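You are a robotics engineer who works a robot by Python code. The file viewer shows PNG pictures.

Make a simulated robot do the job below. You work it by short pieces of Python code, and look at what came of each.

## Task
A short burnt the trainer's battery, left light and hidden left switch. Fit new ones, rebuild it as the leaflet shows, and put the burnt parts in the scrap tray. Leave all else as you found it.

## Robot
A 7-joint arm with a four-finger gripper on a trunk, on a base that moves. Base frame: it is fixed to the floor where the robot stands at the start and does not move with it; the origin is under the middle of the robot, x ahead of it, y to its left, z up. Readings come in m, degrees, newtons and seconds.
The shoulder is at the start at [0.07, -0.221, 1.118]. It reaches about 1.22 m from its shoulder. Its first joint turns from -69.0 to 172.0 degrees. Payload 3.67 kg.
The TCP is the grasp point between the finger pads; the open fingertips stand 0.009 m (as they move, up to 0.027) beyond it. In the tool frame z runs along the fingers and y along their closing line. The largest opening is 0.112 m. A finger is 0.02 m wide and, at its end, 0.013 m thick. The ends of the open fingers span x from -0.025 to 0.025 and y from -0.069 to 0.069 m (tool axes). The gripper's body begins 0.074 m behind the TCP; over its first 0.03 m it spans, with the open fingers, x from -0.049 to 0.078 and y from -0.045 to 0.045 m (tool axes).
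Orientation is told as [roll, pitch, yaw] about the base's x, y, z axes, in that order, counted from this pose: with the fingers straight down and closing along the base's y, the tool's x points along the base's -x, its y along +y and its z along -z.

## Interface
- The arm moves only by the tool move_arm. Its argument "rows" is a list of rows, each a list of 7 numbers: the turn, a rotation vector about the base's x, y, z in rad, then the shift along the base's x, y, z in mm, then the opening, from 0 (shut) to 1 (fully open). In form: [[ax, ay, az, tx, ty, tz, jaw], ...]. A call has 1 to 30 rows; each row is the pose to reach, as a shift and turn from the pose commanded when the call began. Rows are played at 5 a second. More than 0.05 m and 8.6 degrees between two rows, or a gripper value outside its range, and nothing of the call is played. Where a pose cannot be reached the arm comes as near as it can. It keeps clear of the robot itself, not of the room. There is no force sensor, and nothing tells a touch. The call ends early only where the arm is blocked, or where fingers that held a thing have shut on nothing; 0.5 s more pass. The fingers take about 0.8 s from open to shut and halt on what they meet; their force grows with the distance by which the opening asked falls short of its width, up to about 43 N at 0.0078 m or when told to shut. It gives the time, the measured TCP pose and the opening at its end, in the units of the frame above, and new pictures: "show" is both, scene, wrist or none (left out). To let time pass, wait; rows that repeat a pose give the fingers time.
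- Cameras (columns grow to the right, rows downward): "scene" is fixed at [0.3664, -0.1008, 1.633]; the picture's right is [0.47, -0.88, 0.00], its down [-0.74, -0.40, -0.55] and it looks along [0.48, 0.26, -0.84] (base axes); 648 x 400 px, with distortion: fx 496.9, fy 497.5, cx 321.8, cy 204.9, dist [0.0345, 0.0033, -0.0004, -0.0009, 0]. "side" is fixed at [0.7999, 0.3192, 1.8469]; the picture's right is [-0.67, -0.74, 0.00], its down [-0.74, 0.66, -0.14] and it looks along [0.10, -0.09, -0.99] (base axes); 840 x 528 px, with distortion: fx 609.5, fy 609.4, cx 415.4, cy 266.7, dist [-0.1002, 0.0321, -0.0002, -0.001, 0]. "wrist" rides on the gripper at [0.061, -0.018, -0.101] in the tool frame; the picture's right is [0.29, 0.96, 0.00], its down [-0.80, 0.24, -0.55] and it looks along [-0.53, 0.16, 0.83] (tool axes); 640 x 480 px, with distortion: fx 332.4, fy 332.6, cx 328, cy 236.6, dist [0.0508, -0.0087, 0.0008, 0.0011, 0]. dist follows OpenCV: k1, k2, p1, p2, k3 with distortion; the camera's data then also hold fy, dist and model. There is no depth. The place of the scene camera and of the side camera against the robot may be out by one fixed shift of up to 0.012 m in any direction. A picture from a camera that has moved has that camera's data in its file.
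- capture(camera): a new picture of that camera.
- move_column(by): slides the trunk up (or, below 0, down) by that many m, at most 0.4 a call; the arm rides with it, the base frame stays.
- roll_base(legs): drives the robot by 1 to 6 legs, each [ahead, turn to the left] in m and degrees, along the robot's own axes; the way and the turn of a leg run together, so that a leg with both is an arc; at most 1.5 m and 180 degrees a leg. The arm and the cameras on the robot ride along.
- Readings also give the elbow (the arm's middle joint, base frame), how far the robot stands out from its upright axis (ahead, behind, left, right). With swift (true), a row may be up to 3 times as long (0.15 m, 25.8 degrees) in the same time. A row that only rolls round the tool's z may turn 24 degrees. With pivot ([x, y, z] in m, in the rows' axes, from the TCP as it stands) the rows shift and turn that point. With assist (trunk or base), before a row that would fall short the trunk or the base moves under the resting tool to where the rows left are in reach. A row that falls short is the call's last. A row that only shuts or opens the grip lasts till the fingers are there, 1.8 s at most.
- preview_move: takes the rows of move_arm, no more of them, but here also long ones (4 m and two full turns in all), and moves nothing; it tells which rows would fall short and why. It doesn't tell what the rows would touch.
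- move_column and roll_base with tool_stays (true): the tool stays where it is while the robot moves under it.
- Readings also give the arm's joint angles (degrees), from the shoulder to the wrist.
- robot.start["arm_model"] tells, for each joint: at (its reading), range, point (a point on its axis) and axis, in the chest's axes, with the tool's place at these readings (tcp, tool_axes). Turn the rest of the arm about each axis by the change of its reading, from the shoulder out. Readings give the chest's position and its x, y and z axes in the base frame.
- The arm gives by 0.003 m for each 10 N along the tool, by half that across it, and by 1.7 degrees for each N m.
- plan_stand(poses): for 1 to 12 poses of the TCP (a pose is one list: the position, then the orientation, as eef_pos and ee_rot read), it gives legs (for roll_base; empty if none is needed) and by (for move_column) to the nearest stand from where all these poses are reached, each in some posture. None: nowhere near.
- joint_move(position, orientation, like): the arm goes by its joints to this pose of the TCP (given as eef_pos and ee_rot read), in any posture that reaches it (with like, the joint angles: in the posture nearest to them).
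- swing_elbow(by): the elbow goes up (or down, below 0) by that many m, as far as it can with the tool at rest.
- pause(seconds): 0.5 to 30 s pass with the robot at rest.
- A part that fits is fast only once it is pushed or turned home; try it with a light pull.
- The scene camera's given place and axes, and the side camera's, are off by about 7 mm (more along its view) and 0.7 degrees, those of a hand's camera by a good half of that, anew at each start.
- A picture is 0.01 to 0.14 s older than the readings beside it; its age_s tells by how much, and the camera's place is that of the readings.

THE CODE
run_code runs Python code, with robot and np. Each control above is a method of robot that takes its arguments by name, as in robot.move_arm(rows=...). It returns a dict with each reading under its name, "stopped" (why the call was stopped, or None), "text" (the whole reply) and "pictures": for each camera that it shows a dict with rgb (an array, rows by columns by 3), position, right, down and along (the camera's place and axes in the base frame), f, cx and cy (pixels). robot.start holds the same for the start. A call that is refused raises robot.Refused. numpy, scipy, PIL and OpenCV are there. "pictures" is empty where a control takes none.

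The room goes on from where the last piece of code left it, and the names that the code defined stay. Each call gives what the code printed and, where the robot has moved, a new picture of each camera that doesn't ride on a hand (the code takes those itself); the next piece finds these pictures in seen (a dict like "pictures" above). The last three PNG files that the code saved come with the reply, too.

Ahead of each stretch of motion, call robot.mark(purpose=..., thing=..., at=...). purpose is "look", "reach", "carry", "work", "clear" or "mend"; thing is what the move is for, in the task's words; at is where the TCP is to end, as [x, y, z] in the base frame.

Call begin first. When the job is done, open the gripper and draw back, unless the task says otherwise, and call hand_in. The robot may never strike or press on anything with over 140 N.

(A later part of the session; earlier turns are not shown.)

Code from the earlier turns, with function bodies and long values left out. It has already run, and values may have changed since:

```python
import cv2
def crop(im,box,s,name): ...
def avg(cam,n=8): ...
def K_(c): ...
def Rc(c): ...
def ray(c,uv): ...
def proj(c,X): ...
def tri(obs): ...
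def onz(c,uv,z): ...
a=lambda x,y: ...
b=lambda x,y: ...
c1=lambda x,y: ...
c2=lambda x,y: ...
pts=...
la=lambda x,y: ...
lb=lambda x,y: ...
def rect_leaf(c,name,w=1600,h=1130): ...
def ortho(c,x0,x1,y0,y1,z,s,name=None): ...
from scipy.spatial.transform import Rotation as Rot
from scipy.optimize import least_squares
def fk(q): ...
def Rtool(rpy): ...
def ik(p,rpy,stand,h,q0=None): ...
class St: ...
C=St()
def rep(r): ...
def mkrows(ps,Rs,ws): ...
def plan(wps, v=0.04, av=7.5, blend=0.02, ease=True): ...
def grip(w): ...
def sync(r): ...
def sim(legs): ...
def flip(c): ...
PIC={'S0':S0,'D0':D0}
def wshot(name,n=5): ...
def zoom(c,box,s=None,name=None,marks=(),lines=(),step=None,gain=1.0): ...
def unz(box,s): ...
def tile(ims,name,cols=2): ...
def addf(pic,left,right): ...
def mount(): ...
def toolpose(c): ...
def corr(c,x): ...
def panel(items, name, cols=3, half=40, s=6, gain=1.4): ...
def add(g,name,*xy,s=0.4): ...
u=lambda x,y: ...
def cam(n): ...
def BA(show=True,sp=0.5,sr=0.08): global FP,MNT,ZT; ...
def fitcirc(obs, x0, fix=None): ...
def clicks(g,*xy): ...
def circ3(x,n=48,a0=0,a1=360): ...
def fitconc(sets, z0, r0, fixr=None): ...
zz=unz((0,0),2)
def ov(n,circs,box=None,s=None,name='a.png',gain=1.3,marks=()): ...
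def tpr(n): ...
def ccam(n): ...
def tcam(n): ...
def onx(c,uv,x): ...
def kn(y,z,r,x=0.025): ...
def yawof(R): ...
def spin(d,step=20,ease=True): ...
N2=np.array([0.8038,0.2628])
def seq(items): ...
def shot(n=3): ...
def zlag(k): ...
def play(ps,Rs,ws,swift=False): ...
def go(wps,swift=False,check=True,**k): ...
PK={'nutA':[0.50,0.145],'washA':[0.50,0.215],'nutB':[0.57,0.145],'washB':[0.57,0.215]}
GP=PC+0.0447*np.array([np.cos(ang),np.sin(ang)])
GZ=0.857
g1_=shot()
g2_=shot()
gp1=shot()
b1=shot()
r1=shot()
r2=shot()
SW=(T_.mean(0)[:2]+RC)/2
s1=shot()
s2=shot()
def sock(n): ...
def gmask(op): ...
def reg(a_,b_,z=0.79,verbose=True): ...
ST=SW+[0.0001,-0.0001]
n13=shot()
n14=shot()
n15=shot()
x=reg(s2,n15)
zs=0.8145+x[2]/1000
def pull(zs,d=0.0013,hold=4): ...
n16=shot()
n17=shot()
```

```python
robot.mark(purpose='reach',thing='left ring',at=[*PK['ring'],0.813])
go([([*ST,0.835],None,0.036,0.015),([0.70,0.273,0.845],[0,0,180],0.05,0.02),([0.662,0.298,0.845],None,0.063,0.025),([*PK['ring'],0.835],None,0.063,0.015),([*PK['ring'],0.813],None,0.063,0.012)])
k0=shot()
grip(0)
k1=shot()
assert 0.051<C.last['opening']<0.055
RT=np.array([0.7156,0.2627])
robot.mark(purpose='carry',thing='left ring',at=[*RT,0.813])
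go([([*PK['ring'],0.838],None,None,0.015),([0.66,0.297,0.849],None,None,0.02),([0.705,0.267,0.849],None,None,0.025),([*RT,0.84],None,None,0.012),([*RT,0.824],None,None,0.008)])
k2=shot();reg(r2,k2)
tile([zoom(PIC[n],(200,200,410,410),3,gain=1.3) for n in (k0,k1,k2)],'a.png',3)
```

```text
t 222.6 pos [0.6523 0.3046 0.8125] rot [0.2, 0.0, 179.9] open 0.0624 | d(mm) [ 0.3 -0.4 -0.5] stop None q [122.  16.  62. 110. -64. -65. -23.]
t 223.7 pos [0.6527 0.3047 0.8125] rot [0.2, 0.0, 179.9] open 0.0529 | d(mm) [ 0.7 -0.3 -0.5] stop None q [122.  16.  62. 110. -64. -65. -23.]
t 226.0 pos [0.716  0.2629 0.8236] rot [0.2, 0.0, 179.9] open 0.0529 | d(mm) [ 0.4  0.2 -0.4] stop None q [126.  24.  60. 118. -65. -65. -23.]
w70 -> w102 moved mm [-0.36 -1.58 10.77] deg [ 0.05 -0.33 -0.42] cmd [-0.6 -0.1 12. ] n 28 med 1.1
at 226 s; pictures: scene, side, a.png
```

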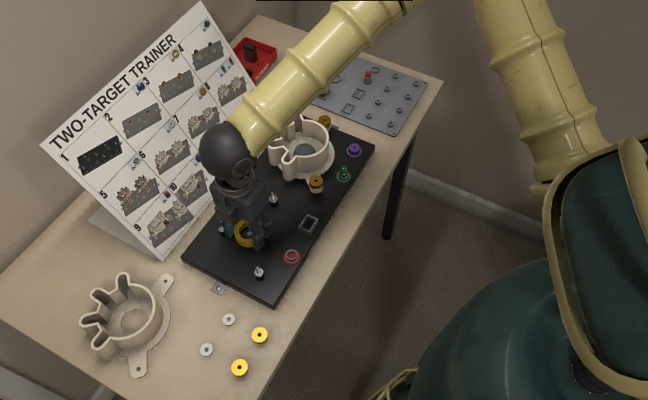

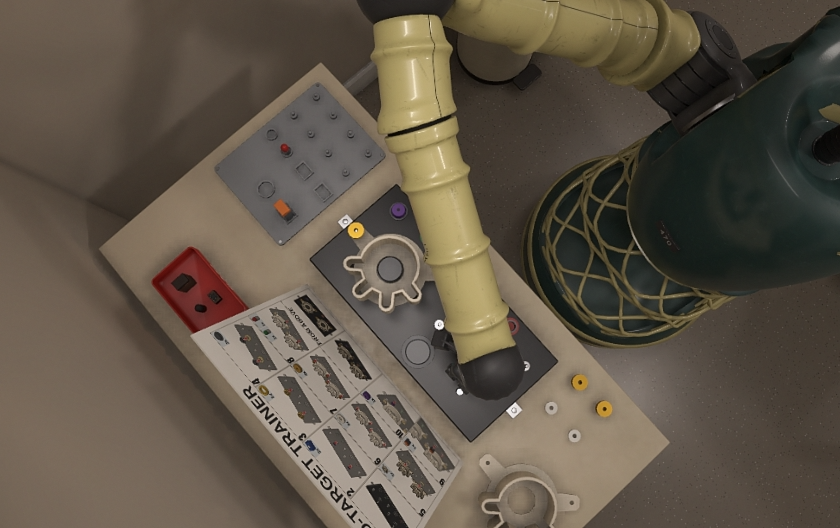

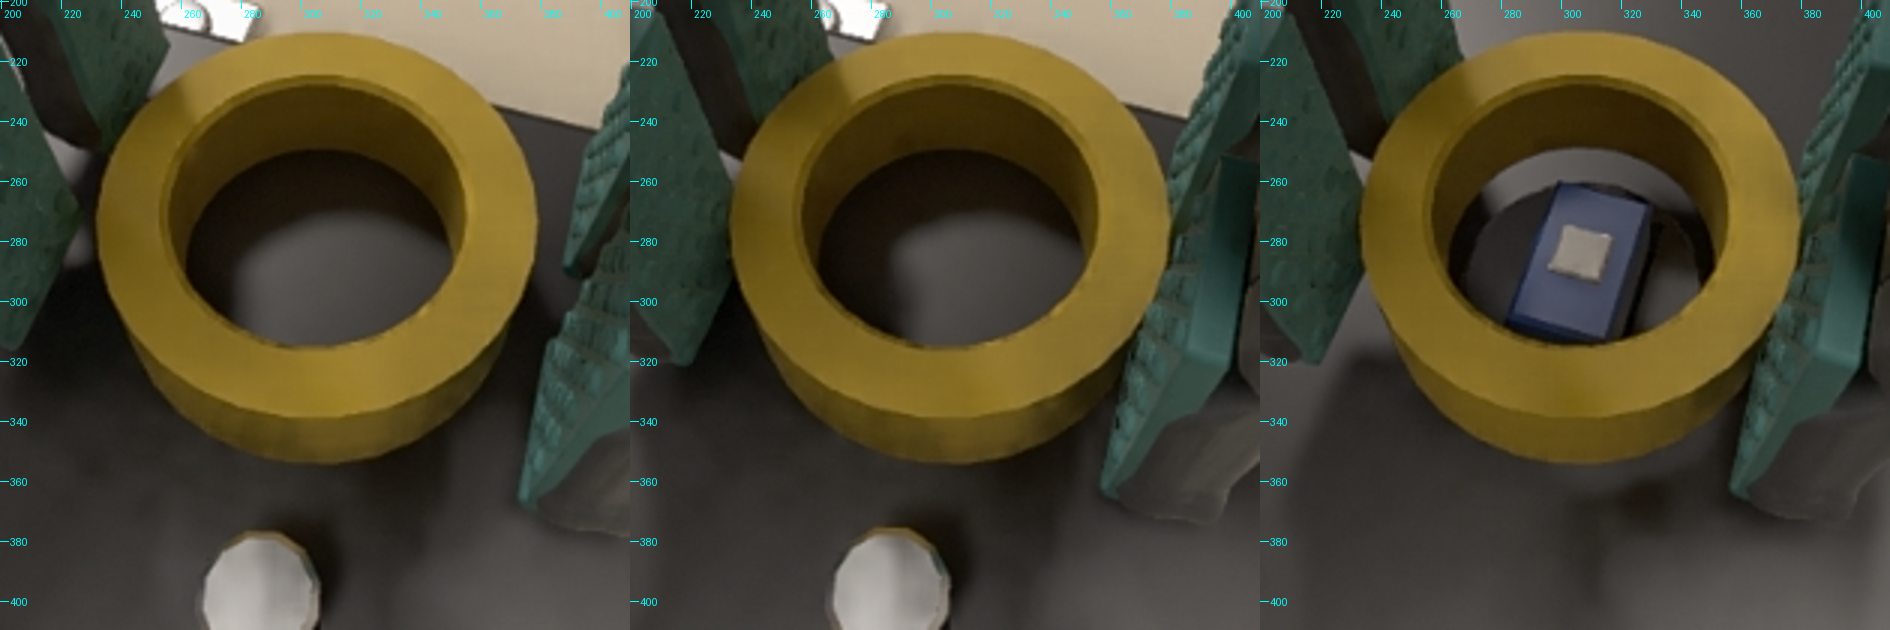

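```python
go([([*RT,0.807],None,None,0.005)])
k0=shot();tpr(k0);zc=C.p[2]-zlag(k0);print('seat',zc)
assert zc<0.8142
robot.mark(purpose='clear',thing='left ring',at=[*RT,0.84])
seq([('z',0.812),('w',0.063)])
k1=shot()
robot.mark(purpose='reach',thing='left button',at=[*PK['btn'],0.817])
go([([*RT,0.835],None,None,0.018),([0.73,0.273,0.848],None,0.06,0.025),([0.785,0.313,0.848],None,0.054,0.03),([*PK['btn'],0.838],None,0.054,0.015),([*PK['btn'],0.8175],None,0.054,0.012)])
k2=shot()
grip(0)
k3=shot()
assert 0.041<C.last['opening']<0.0445
robot.mark(purpose='carry',thing='left button',at=[*RT,0.834])
go([([*PK['btn'],0.845],None,None,0.015),([0.785,0.313,0.862],None,None,0.02),([0.727,0.27,0.862],None,None,0.03),([*RT,0.855],None,None,0.012),([*RT,0.843],None,None,0.008)])
k4=shot()
tile([zoom(PIC[n],(200,200,410,410),3,gain=1.3) for n in (r1,k0,k1,k2,k3,k4)],'a.png',3)
```

```text
t 227.1 pos [0.7143 0.2641 0.813 ] rot [0.1, 0.0, 179.9] open 0.0529 | d(mm) [-1.3  1.4  6. ] stop None q [124.  24.  60. 118. -67. -64. -23.]
w103 camtool [0.7168 0.2644 0.8145] read [0.7143 0.2641 0.813 ] cmd [0.7156 0.2627 0.807 ] [ -0.01  -0.01 179.97]
seat 0.8137731159963932
t 227.8 pos [0.7156 0.2634 0.811 ] rot [0.1, -0.1, 180.0] open 0.0626 | d(mm) [ 0.   0.7 -1. ] stop None q [125.  24.  60. 118. -67. -64. -23.]
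   yaw lag 0.0
t 229.9 pos [0.7947 0.3207 0.8175] rot [0.2, -0.1, 180.0] open 0.0546 | d(mm) [-0.3  0.7  0. ] stop None q [123.  29.  58. 111. -67. -68. -34.]
t 231.1 pos [0.7947 0.3205 0.8176] rot [0.1, -0.1, 180.0] open 0.0428 | d(mm) [-0.3  0.5  0.1] stop None q [123.  29.  58. 111. -67. -68. -34.]
t 233.4 pos [0.7151 0.2629 0.842 ] rot [0.1, -0.2, 180.0] open 0.0428 | d(mm) [-0.5  0.2 -1. ] stop None q [126.  24.  61. 117. -64. -66. -24.]
at 233 s; pictures: scene, side, a.png
```

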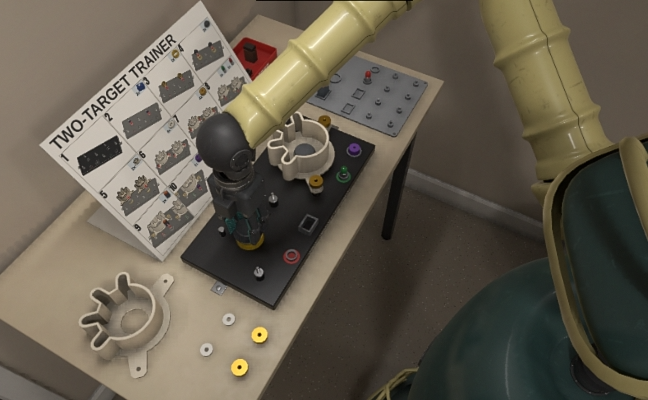

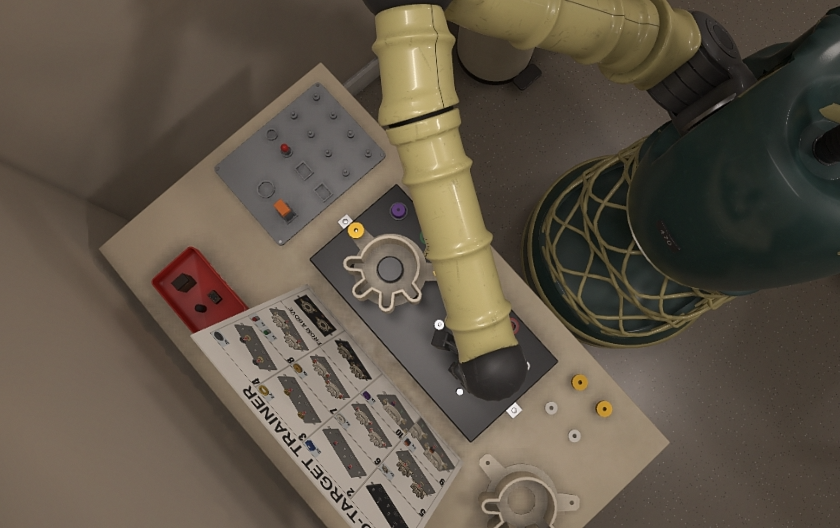

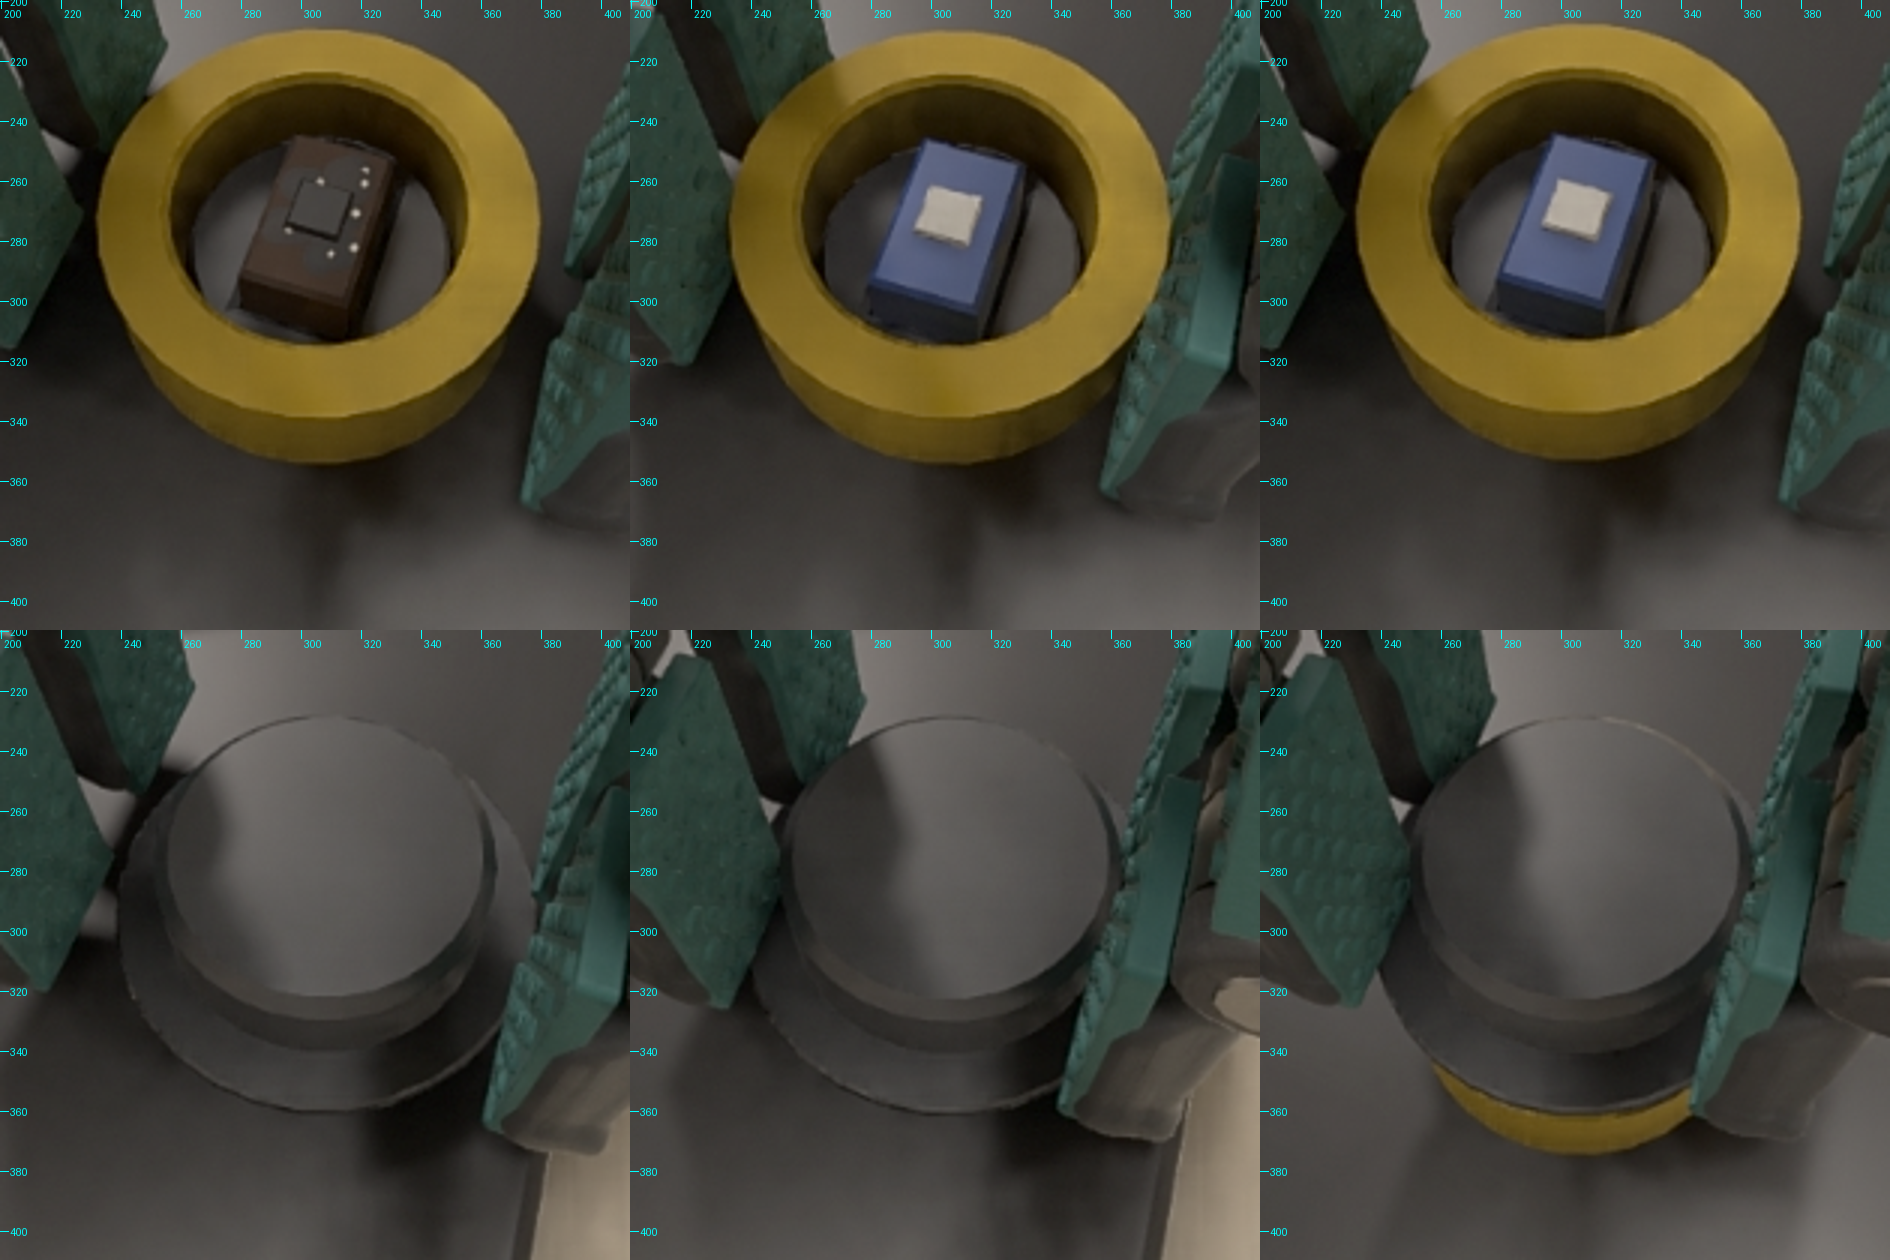

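```python
BT=np.array([0.7162,0.2628])
go([([*RT+[0.0003,0],0.838],None,None,0.004),([*BT,0.8305],None,None,0.004)])
k0=shot();tpr(k0);zc=C.p[2]-zlag(k0);print('seat',zc);reg(b1,k0)
tile([zoom(PIC[n],(200,200,410,410),4,gain=1.5) for n in (b1,k0)],'a.png',2)
```

```text
t 234.6 pos [0.7154 0.2618 0.8343] rot [-0.2, 0.0, 180.0] open 0.0428 | d(mm) [-0.8 -1.   3.8] stop None q [126.  24.  61. 118. -65. -66. -24.]
w108 camtool [0.7168 0.2646 0.8347] read [0.7154 0.2618 0.8343] cmd [0.7162 0.2628 0.8305] [ -0.13  -0.09 179.97]
seat 0.8345022777123245
w64 -> w108 moved mm [-0.71  0.02  0.83] deg [ 0.    0.09 -0.07] cmd [-0.4 -0.3 -2.5] n 39 med 0.08
at 235 s; pictures: scene, side, a.png
```

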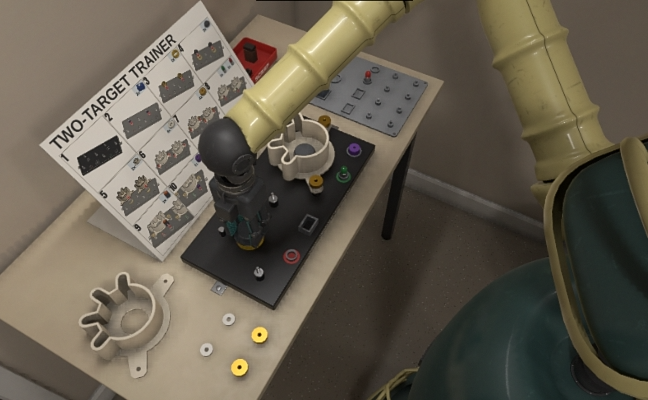

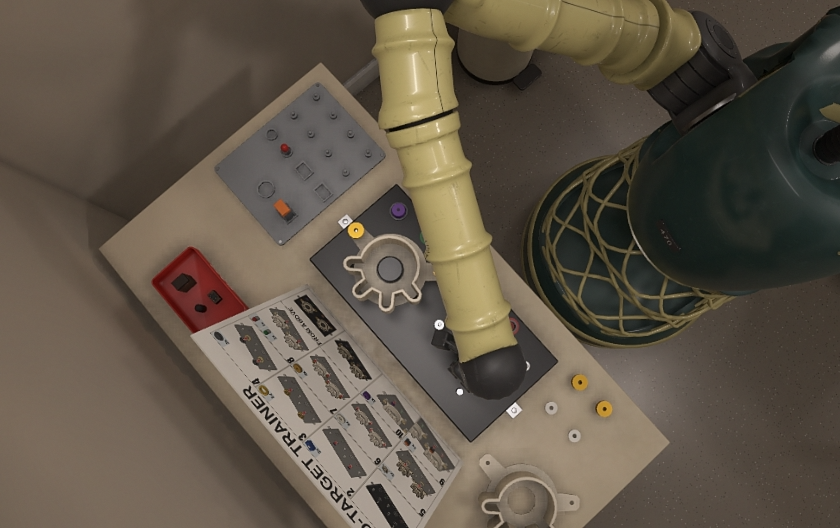

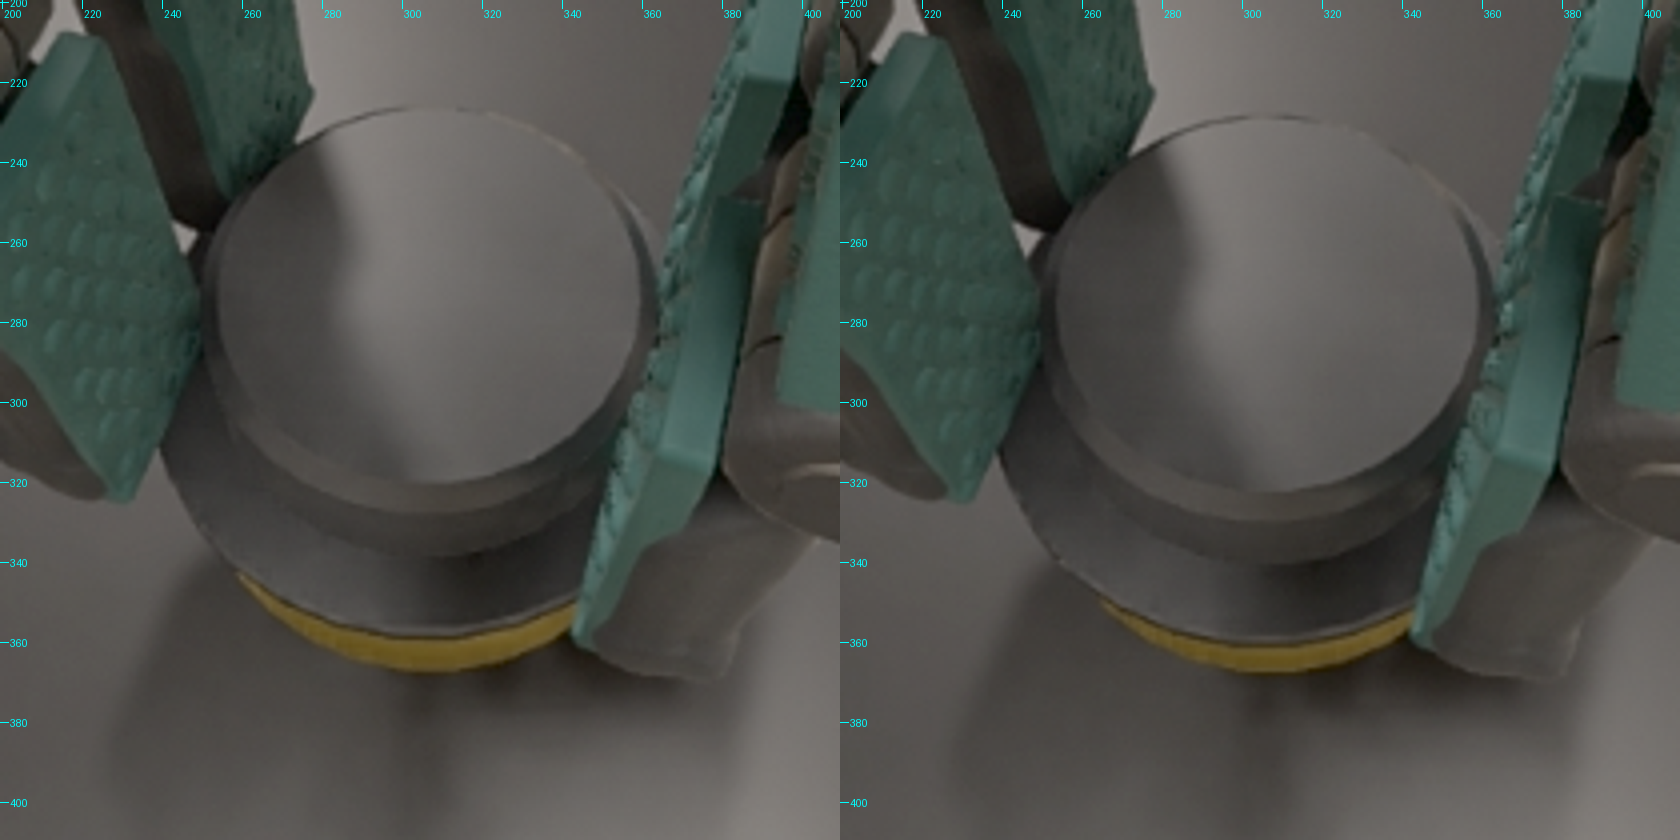

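```python
robot.mark(purpose='clear',thing='left button',at=[*BT,0.86])
seq([('z',0.834),('w',0.054)])
kbs=shot()
robot.mark(purpose='reach',thing='left guard',at=[*PK['guard'],0.8128])
go([([*BT,0.856],None,None,0.02),([0.69,0.272,0.875],[0,0,188],0.05),([0.54,0.33,0.872],[0,0,235],0.03),([*PK['guard'],0.855],[0,0,240],0.029,0.025),([*PK['guard'],0.8128],None,0.029,0.016)],av=8)
k1=shot()
grip(0)
k2=shot();tpr(k2)
def ghand(a_,b_):
    # pose of the held guard in picture b_ against picture a_, tool frame
    F=[((394,768),0.0425),((320,825),0.0425),((352,851),0.0425),((540,820),0.0425),((351,710),0.0425),((320,748),0.0425),((688,808),-0.008),((1118,470),-0.008),((1171,560),-0.008),((1210,675),-0.008),((1190,783),-0.008),((1102,878),-0.008),((819,876),-0.008),((975,908),-0.008),((1011,665),0.041),((1025,752),0.041)]
    p=np.array([zz(*f[0]) for f in F],np.float32)[:,None];t=tcam(a_);X=np.array([onz(t,q[0],f[1]) for q,f in zip(p,F)])
    def pre(n):
        g=cv2.cvtColor(PIC[n]['rgb'],cv2.COLOR_RGB2GRAY).astype(np.float32);g=cv2.GaussianBlur(g,(0,0),1);m=np.hypot(cv2.Sobel(g,-1,1,0),cv2.Sobel(g,-1,0,1));return np.clip(80*m/(cv2.GaussianBlur(m,(0,0),4)+6),0,255).astype(np.uint8)
    q,st,_=cv2.calcOpticalFlowPyrLK(pre(a_),pre(b_),p,None,winSize=(17,17),maxLevel=1)
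    f=lambda x:(proj(t,X@Rot.from_rotvec(np.radians(x[3:])).as_matrix().T+x[:3]/1000)-q[:,0]).ravel()
    s=least_squares(f,np.zeros(6),loss='cauchy',f_scale=0.3);print('guard in hand',s.x.round(2),'med',np.median(np.abs(s.fun)).round(2));return s.x
gh=ghand(gp1,k2);ghand(g1_,gp1)
zoom(PIC[k2],(0,0,640,480),2,'a.png',gain=1.2);zoom(PIC[kbs],(200,200,410,410),3,'b.png',gain=1.5)
```

```text
t 235.3 pos [0.7158 0.262  0.834 ] rot [-0.2, 0.0, 180.0] open 0.0535 | d(mm) [-0.4 -0.8  0. ] stop None q [126.  24.  61. 118. -65. -65. -24.]
   yaw lag 0.0
t 238.3 pos [0.5185 0.3363 0.8129] rot [0.1, 0.1, -120.4] open 0.0281 | d(mm) [-0.5 -1.2  0.1] stop None q [114.   4.  72.  97. -68. -72. -77.]
t 239.1 pos [0.5189 0.3364 0.8129] rot [0.1, 0.3, -119.9] open 0.0136 | d(mm) [-0.1 -1.1  0.1] stop None q [114.   4.  72.  97. -68. -72. -77.]
w111 camtool [0.5179 0.3398 0.8133] read [0.5189 0.3364 0.8129] cmd [0.519  0.3375 0.8128] [   0.01    0.09 -119.92]
guard in hand [ 0.07  0.11 -0.23  0.26 -0.02 -0.1 ] med 0.05
guard in hand [-0.01 -0.03 -0.02 -0.08  0.03  0.02] med 0.12
at 239 s; pictures: scene, side, a.png, b.png
```

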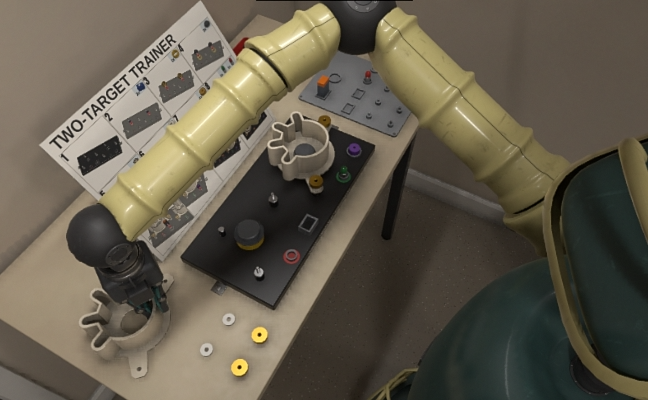

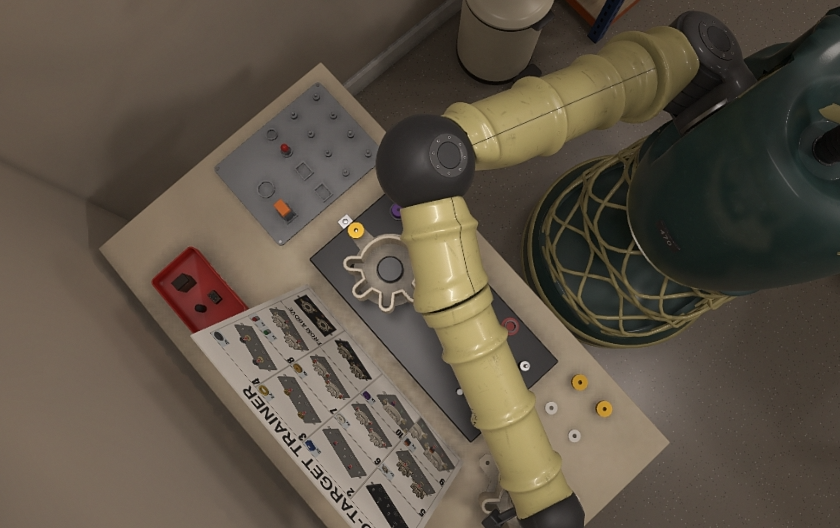

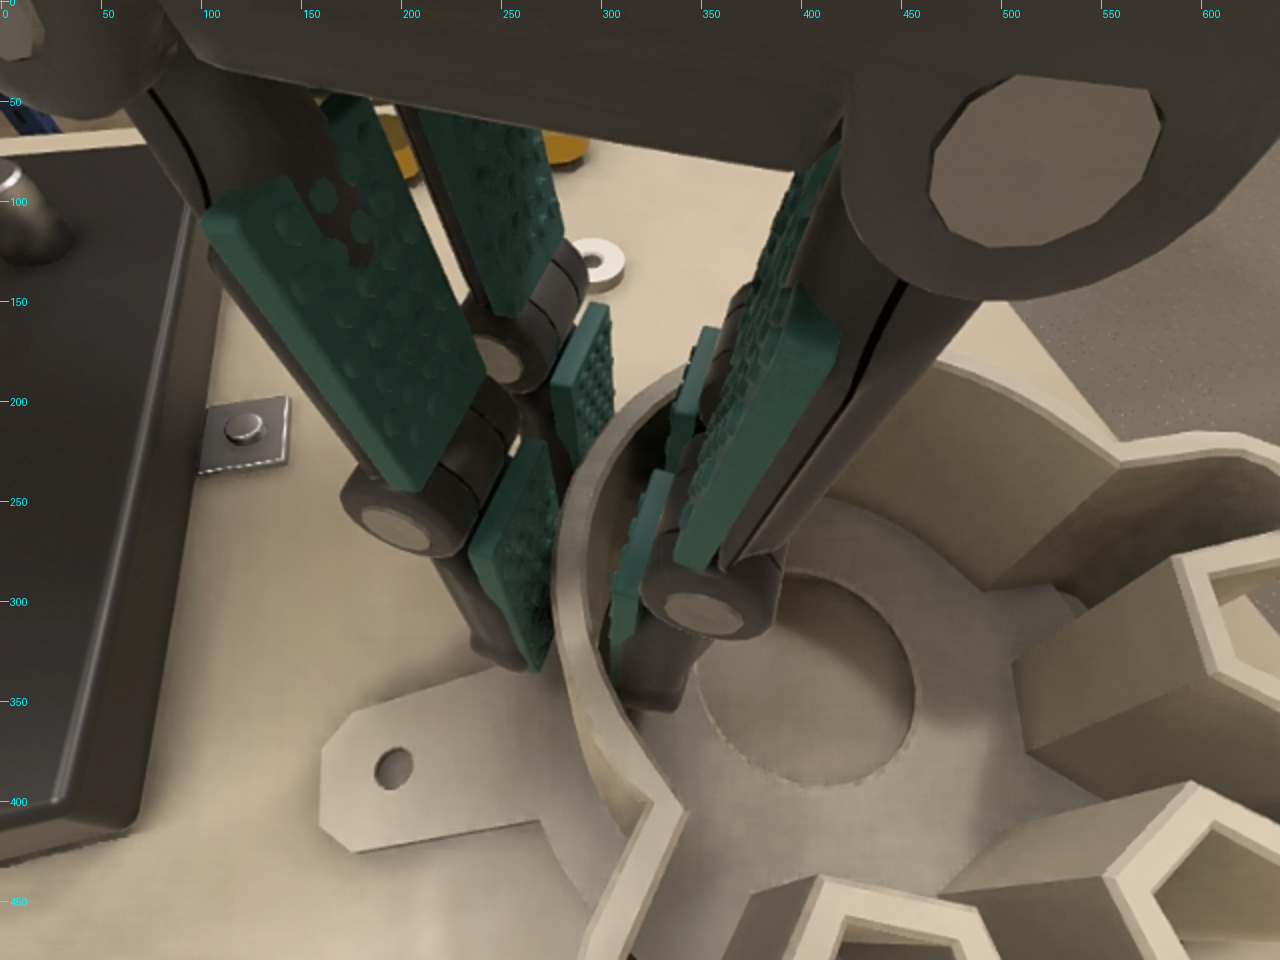

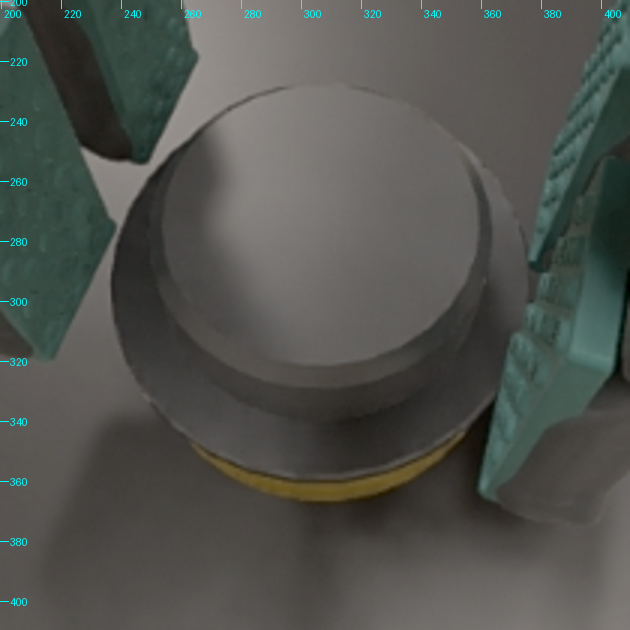

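```python
robot.mark(purpose='carry',thing='left guard',at=[*GP,GZ])
go([([*PK['guard'],0.845],None,None,0.018),([0.53,0.32,0.88],None,None,0.03),([0.59,0.265,0.90],None,None,0.035),([0.735,0.243,0.90],None,None,0.035),([*GP,0.892],None,None,0.018),([*GP,0.877],None,None,0.008)])
k=shot();tpr(k);ghand(g1_,k)
c=ccam(k)
tile([zoom(PIC[n],(160,350,230,420),8,gain=1.0) for n in (g1_,g2_,k)],'b.png',3)
zoom(PIC[k],(0,0,640,480),2,'a.png',gain=1.2)
PIC['D4']=avg('side');zoom(PIC['D4'],(420,305,545,390),10,'c.png')
```

```text
t 242.2 pos [0.7543 0.2402 0.8754] rot [0.2, 0.2, -119.9] open 0.0136 | d(mm) [-0.1 -1.  -1.6] stop None q [121.  33.  71. 120. -68. -77. -83.]
w112 camtool [0.7545 0.2416 0.8764] read [0.7543 0.2402 0.8754] cmd [0.7544 0.2412 0.877 ] [   0.23   -0.02 -119.88]
guard in hand [ 0.11  0.01 -0.23  0.09 -0.03 -0.13] med 0.07
at 242 s; pictures: scene, side, b.png, a.png, c.png
```

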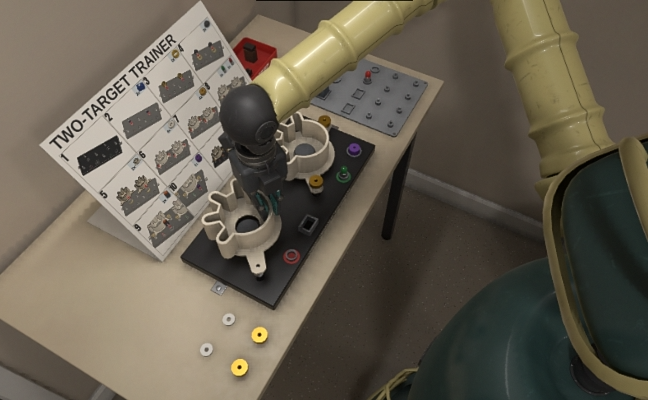

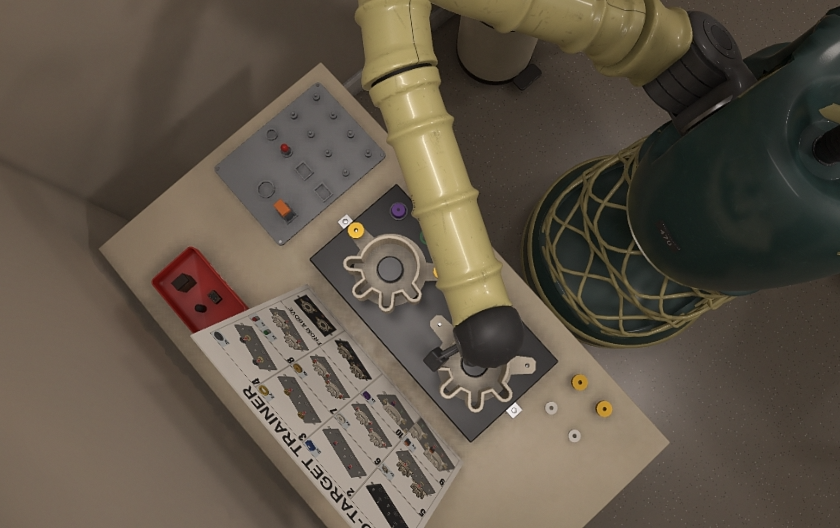

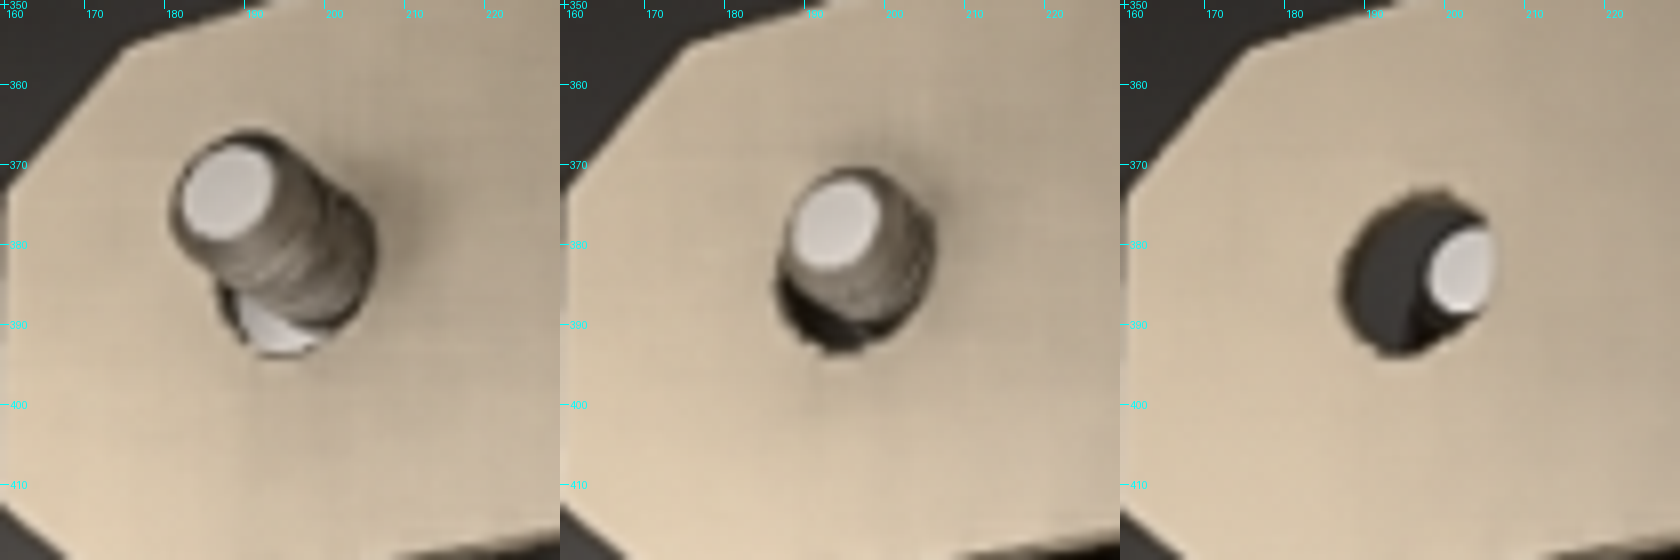

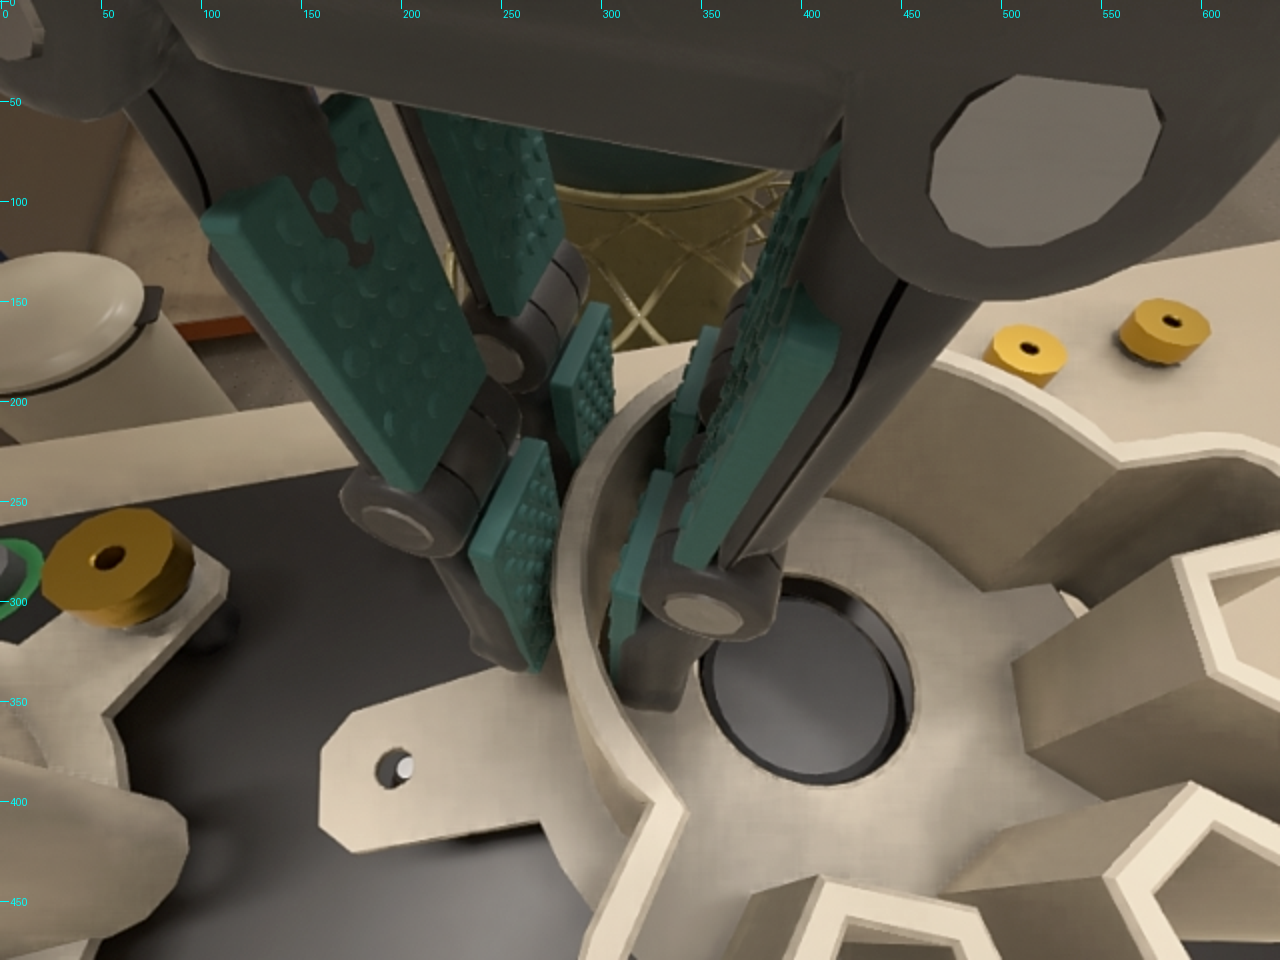

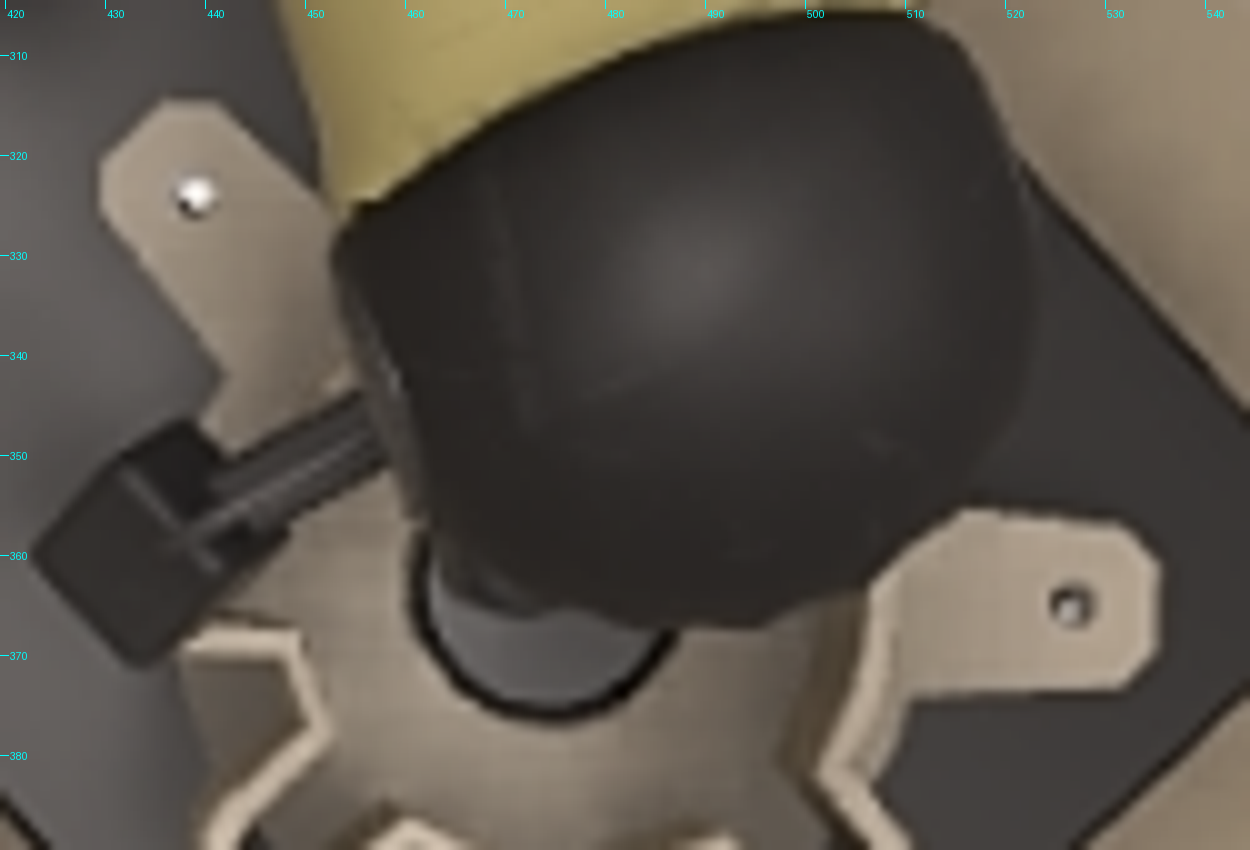

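```python
c=ccam(k);st=onz(c,(202.5,383.3),0.8285);ho=onz(c,(196.7,383.7),0.877-0.0423);e2=(st-ho)[:2];print('inner',e2)
cD=cam('D4');zd=unz((420,305),10)
h1=onz(cD,zd(1073,605),0.8345);h2=onz(cD,zd(196,196),0.8345);a1=onz(cD,pts['nutL1'][1],0.834);a2=onz(cD,pts['nutL2'][1],0.834);print('side: outer',(a1-h1)[:2],'inner',(a2-h2)[:2])
dy=-0.35;v=N2-GP;sh=e2-np.radians(dy)*np.array([-v[1],v[0]]);print(sh)
GT=GP+np.clip(sh*0.6,-0.0006,0.0006)
go([([*GT,0.8745],[0,0,240+dy],None,0.002),([*GT,0.868],None,None,0.003)])
k1=shot();tpr(k1);print(zlag(k1))
assert zlag(k1)>-0.002
go([([*GT,0.8545],None,None,0.004)])
k2=shot();tpr(k2);print(zlag(k2));reg(g1_,k2);ghand(g1_,k2)
zoom(PIC[k2],(0,0,640,480),2,'a.png',gain=1.2)
```

```text
inner [-0.0007 -0.0012]
side: outer [-0.001   0.0007] inner [ 0.0005 -0.0009]
[-0.0008 -0.0009]
t 243.4 pos [0.7549 0.2412 0.867 ] rot [0.0, 0.0, -120.4] open 0.0136 | d(mm) [ 1.   0.6 -1. ] stop None q [120.  33.  71. 120. -69. -77. -82.]
w113 camtool [0.7544 0.2436 0.8672] read [0.7549 0.2412 0.867 ] cmd [0.7539 0.2406 0.868 ] [  -0.12   -0.16 -120.34]
0.0009101029541257466
t 244.7 pos [0.7533 0.2406 0.8559] rot [-0.1, 0.2, -120.3] open 0.0136 | d(mm) [-0.6 -0.   1.4] stop None q [120.  33.  70. 121. -70. -76. -81.]
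w114 camtool [0.753  0.2428 0.8578] read [0.7533 0.2406 0.8559] cmd [0.7539 0.2406 0.8545] [  -0.18    0.16 -120.43]
-0.002359137291133573
w57 -> w114 moved mm [ 0.28 -0.32 -1.06] deg [ 0.02  0.39 -0.23] cmd [-0.5 -0.5 -2.5] n 241 med 0.49
guard in hand [ 0.08 -0.05 -0.25 -0.1  -0.   -0.12] med 0.03
at 245 s; pictures: scene, side, a.png
```

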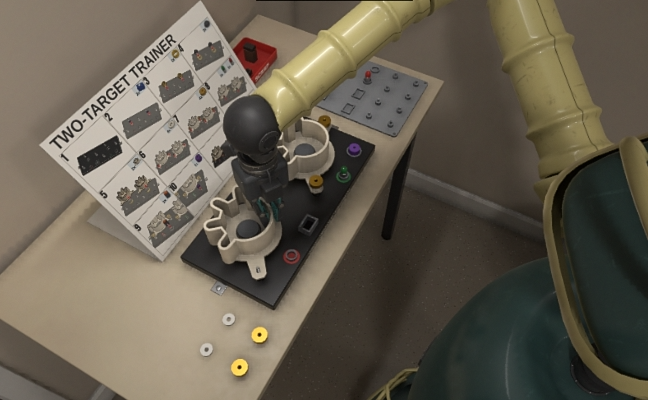

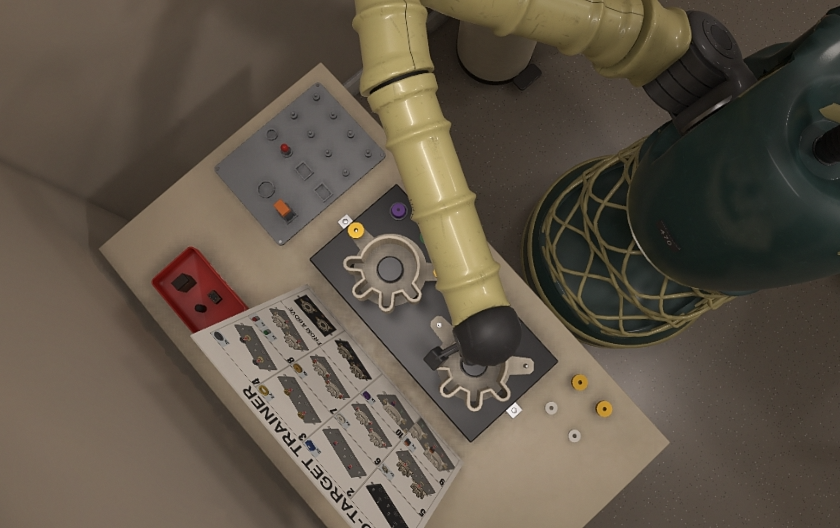

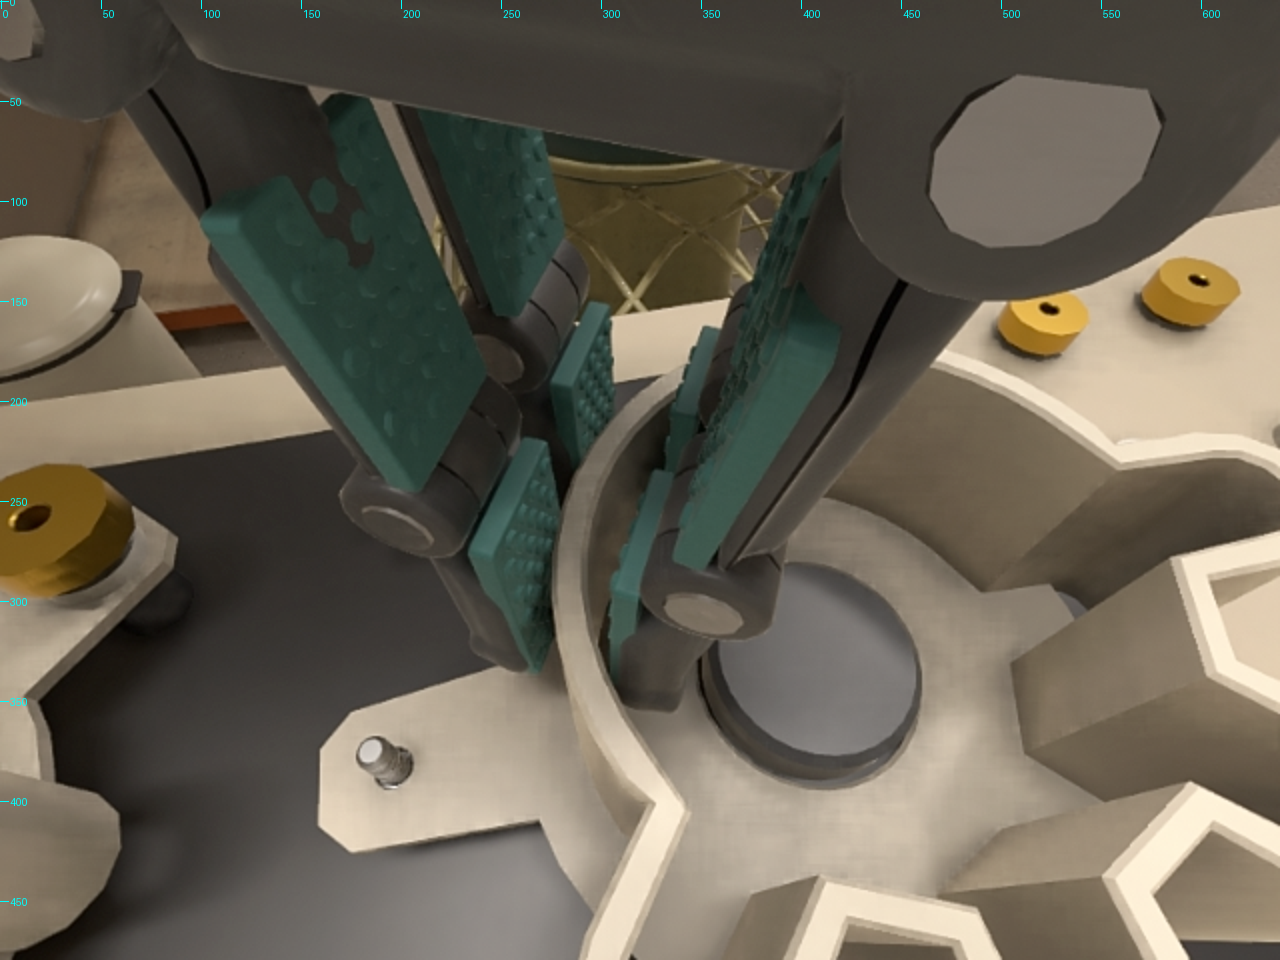

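```python
robot.mark(purpose='clear',thing='left guard',at=[*GT,0.90])
seq([('z',0.8565),('w',0.028)])
kg=shot()
robot.mark(purpose='reach',thing='outer washer of the left guard',at=[*PK['washB'],0.7872])
go([([*GT,0.895],None,None,0.02),([0.735,0.237,0.905],[0,0,238],None,0.03),([0.62,0.218,0.903],[0,0,228],0.03),([0.572,0.212,0.865],[0,0,225],0.031),([*PK['washB'],0.81],None,0.031,0.03),([*PK['washB'],0.7872],None,0.031,0.01)])
k0=shot()
grip(0)
k1=shot()
assert 0.018<C.last['opening']<0.0205
S1=np.array([0.6531,0.2012])
robot.mark(purpose='carry',thing='outer washer of the left guard',at=[*S1,0.835])
go([([*PK['washB'],0.81],None,None,0.018),([0.58,0.205,0.85],None,None,0.03),([0.635,0.198,0.868],None,None,0.03),([*S1,0.863],None,None,0.015),([*S1,0.852],None,None,0.008)])
k2=shot();tpr(k2)
def axis(n,d0=0.0,d1=0.06): return [proj(tcam(n),[[0,0,d0],[0,0,d1]])]
tile([zoom(PIC[n],(265,240,350,325),7,gain=1.4) for n in (k0,k1,k2)],'a.png',3)
print('stud predicted',proj(ccam(k2),[*S1,0.8285]))
```

```text
t 245.4 pos [0.7534 0.2399 0.8567] rot [0.2, -0.1, -120.2] open 0.0285 | d(mm) [-0.5 -0.7  0.2] stop None q [120.  33.  70. 121. -69. -76. -82.]
   yaw lag 0.15
t 248.3 pos [0.5633 0.2125 0.7861] rot [0.1, 0.1, -135.0] open 0.0311 | d(mm) [ 0.3  0.5 -1.1] stop None q [119.  10.  69. 117. -70. -65. -50.]
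t 249.1 pos [0.5636 0.2127 0.7859] rot [0.1, 0.0, -135.0] open 0.0194 | d(mm) [ 0.6  0.7 -1.3] stop None q [118.  10.  69. 117. -70. -65. -50.]
t 251.2 pos [0.6522 0.2    0.8518] rot [0.1, 0.0, -135.0] open 0.0194 | d(mm) [-0.9 -1.2 -0.2] stop None q [123.  22.  71. 123. -66. -70. -57.]
w118 camtool [0.6527 0.2032 0.851 ] read [0.6522 0.2    0.8518] cmd [0.6531 0.2012 0.852 ] [   0.02   -0.01 -134.93]
stud predicted [306.3667 288.3241]
at 251 s; pictures: scene, side, a.png
```

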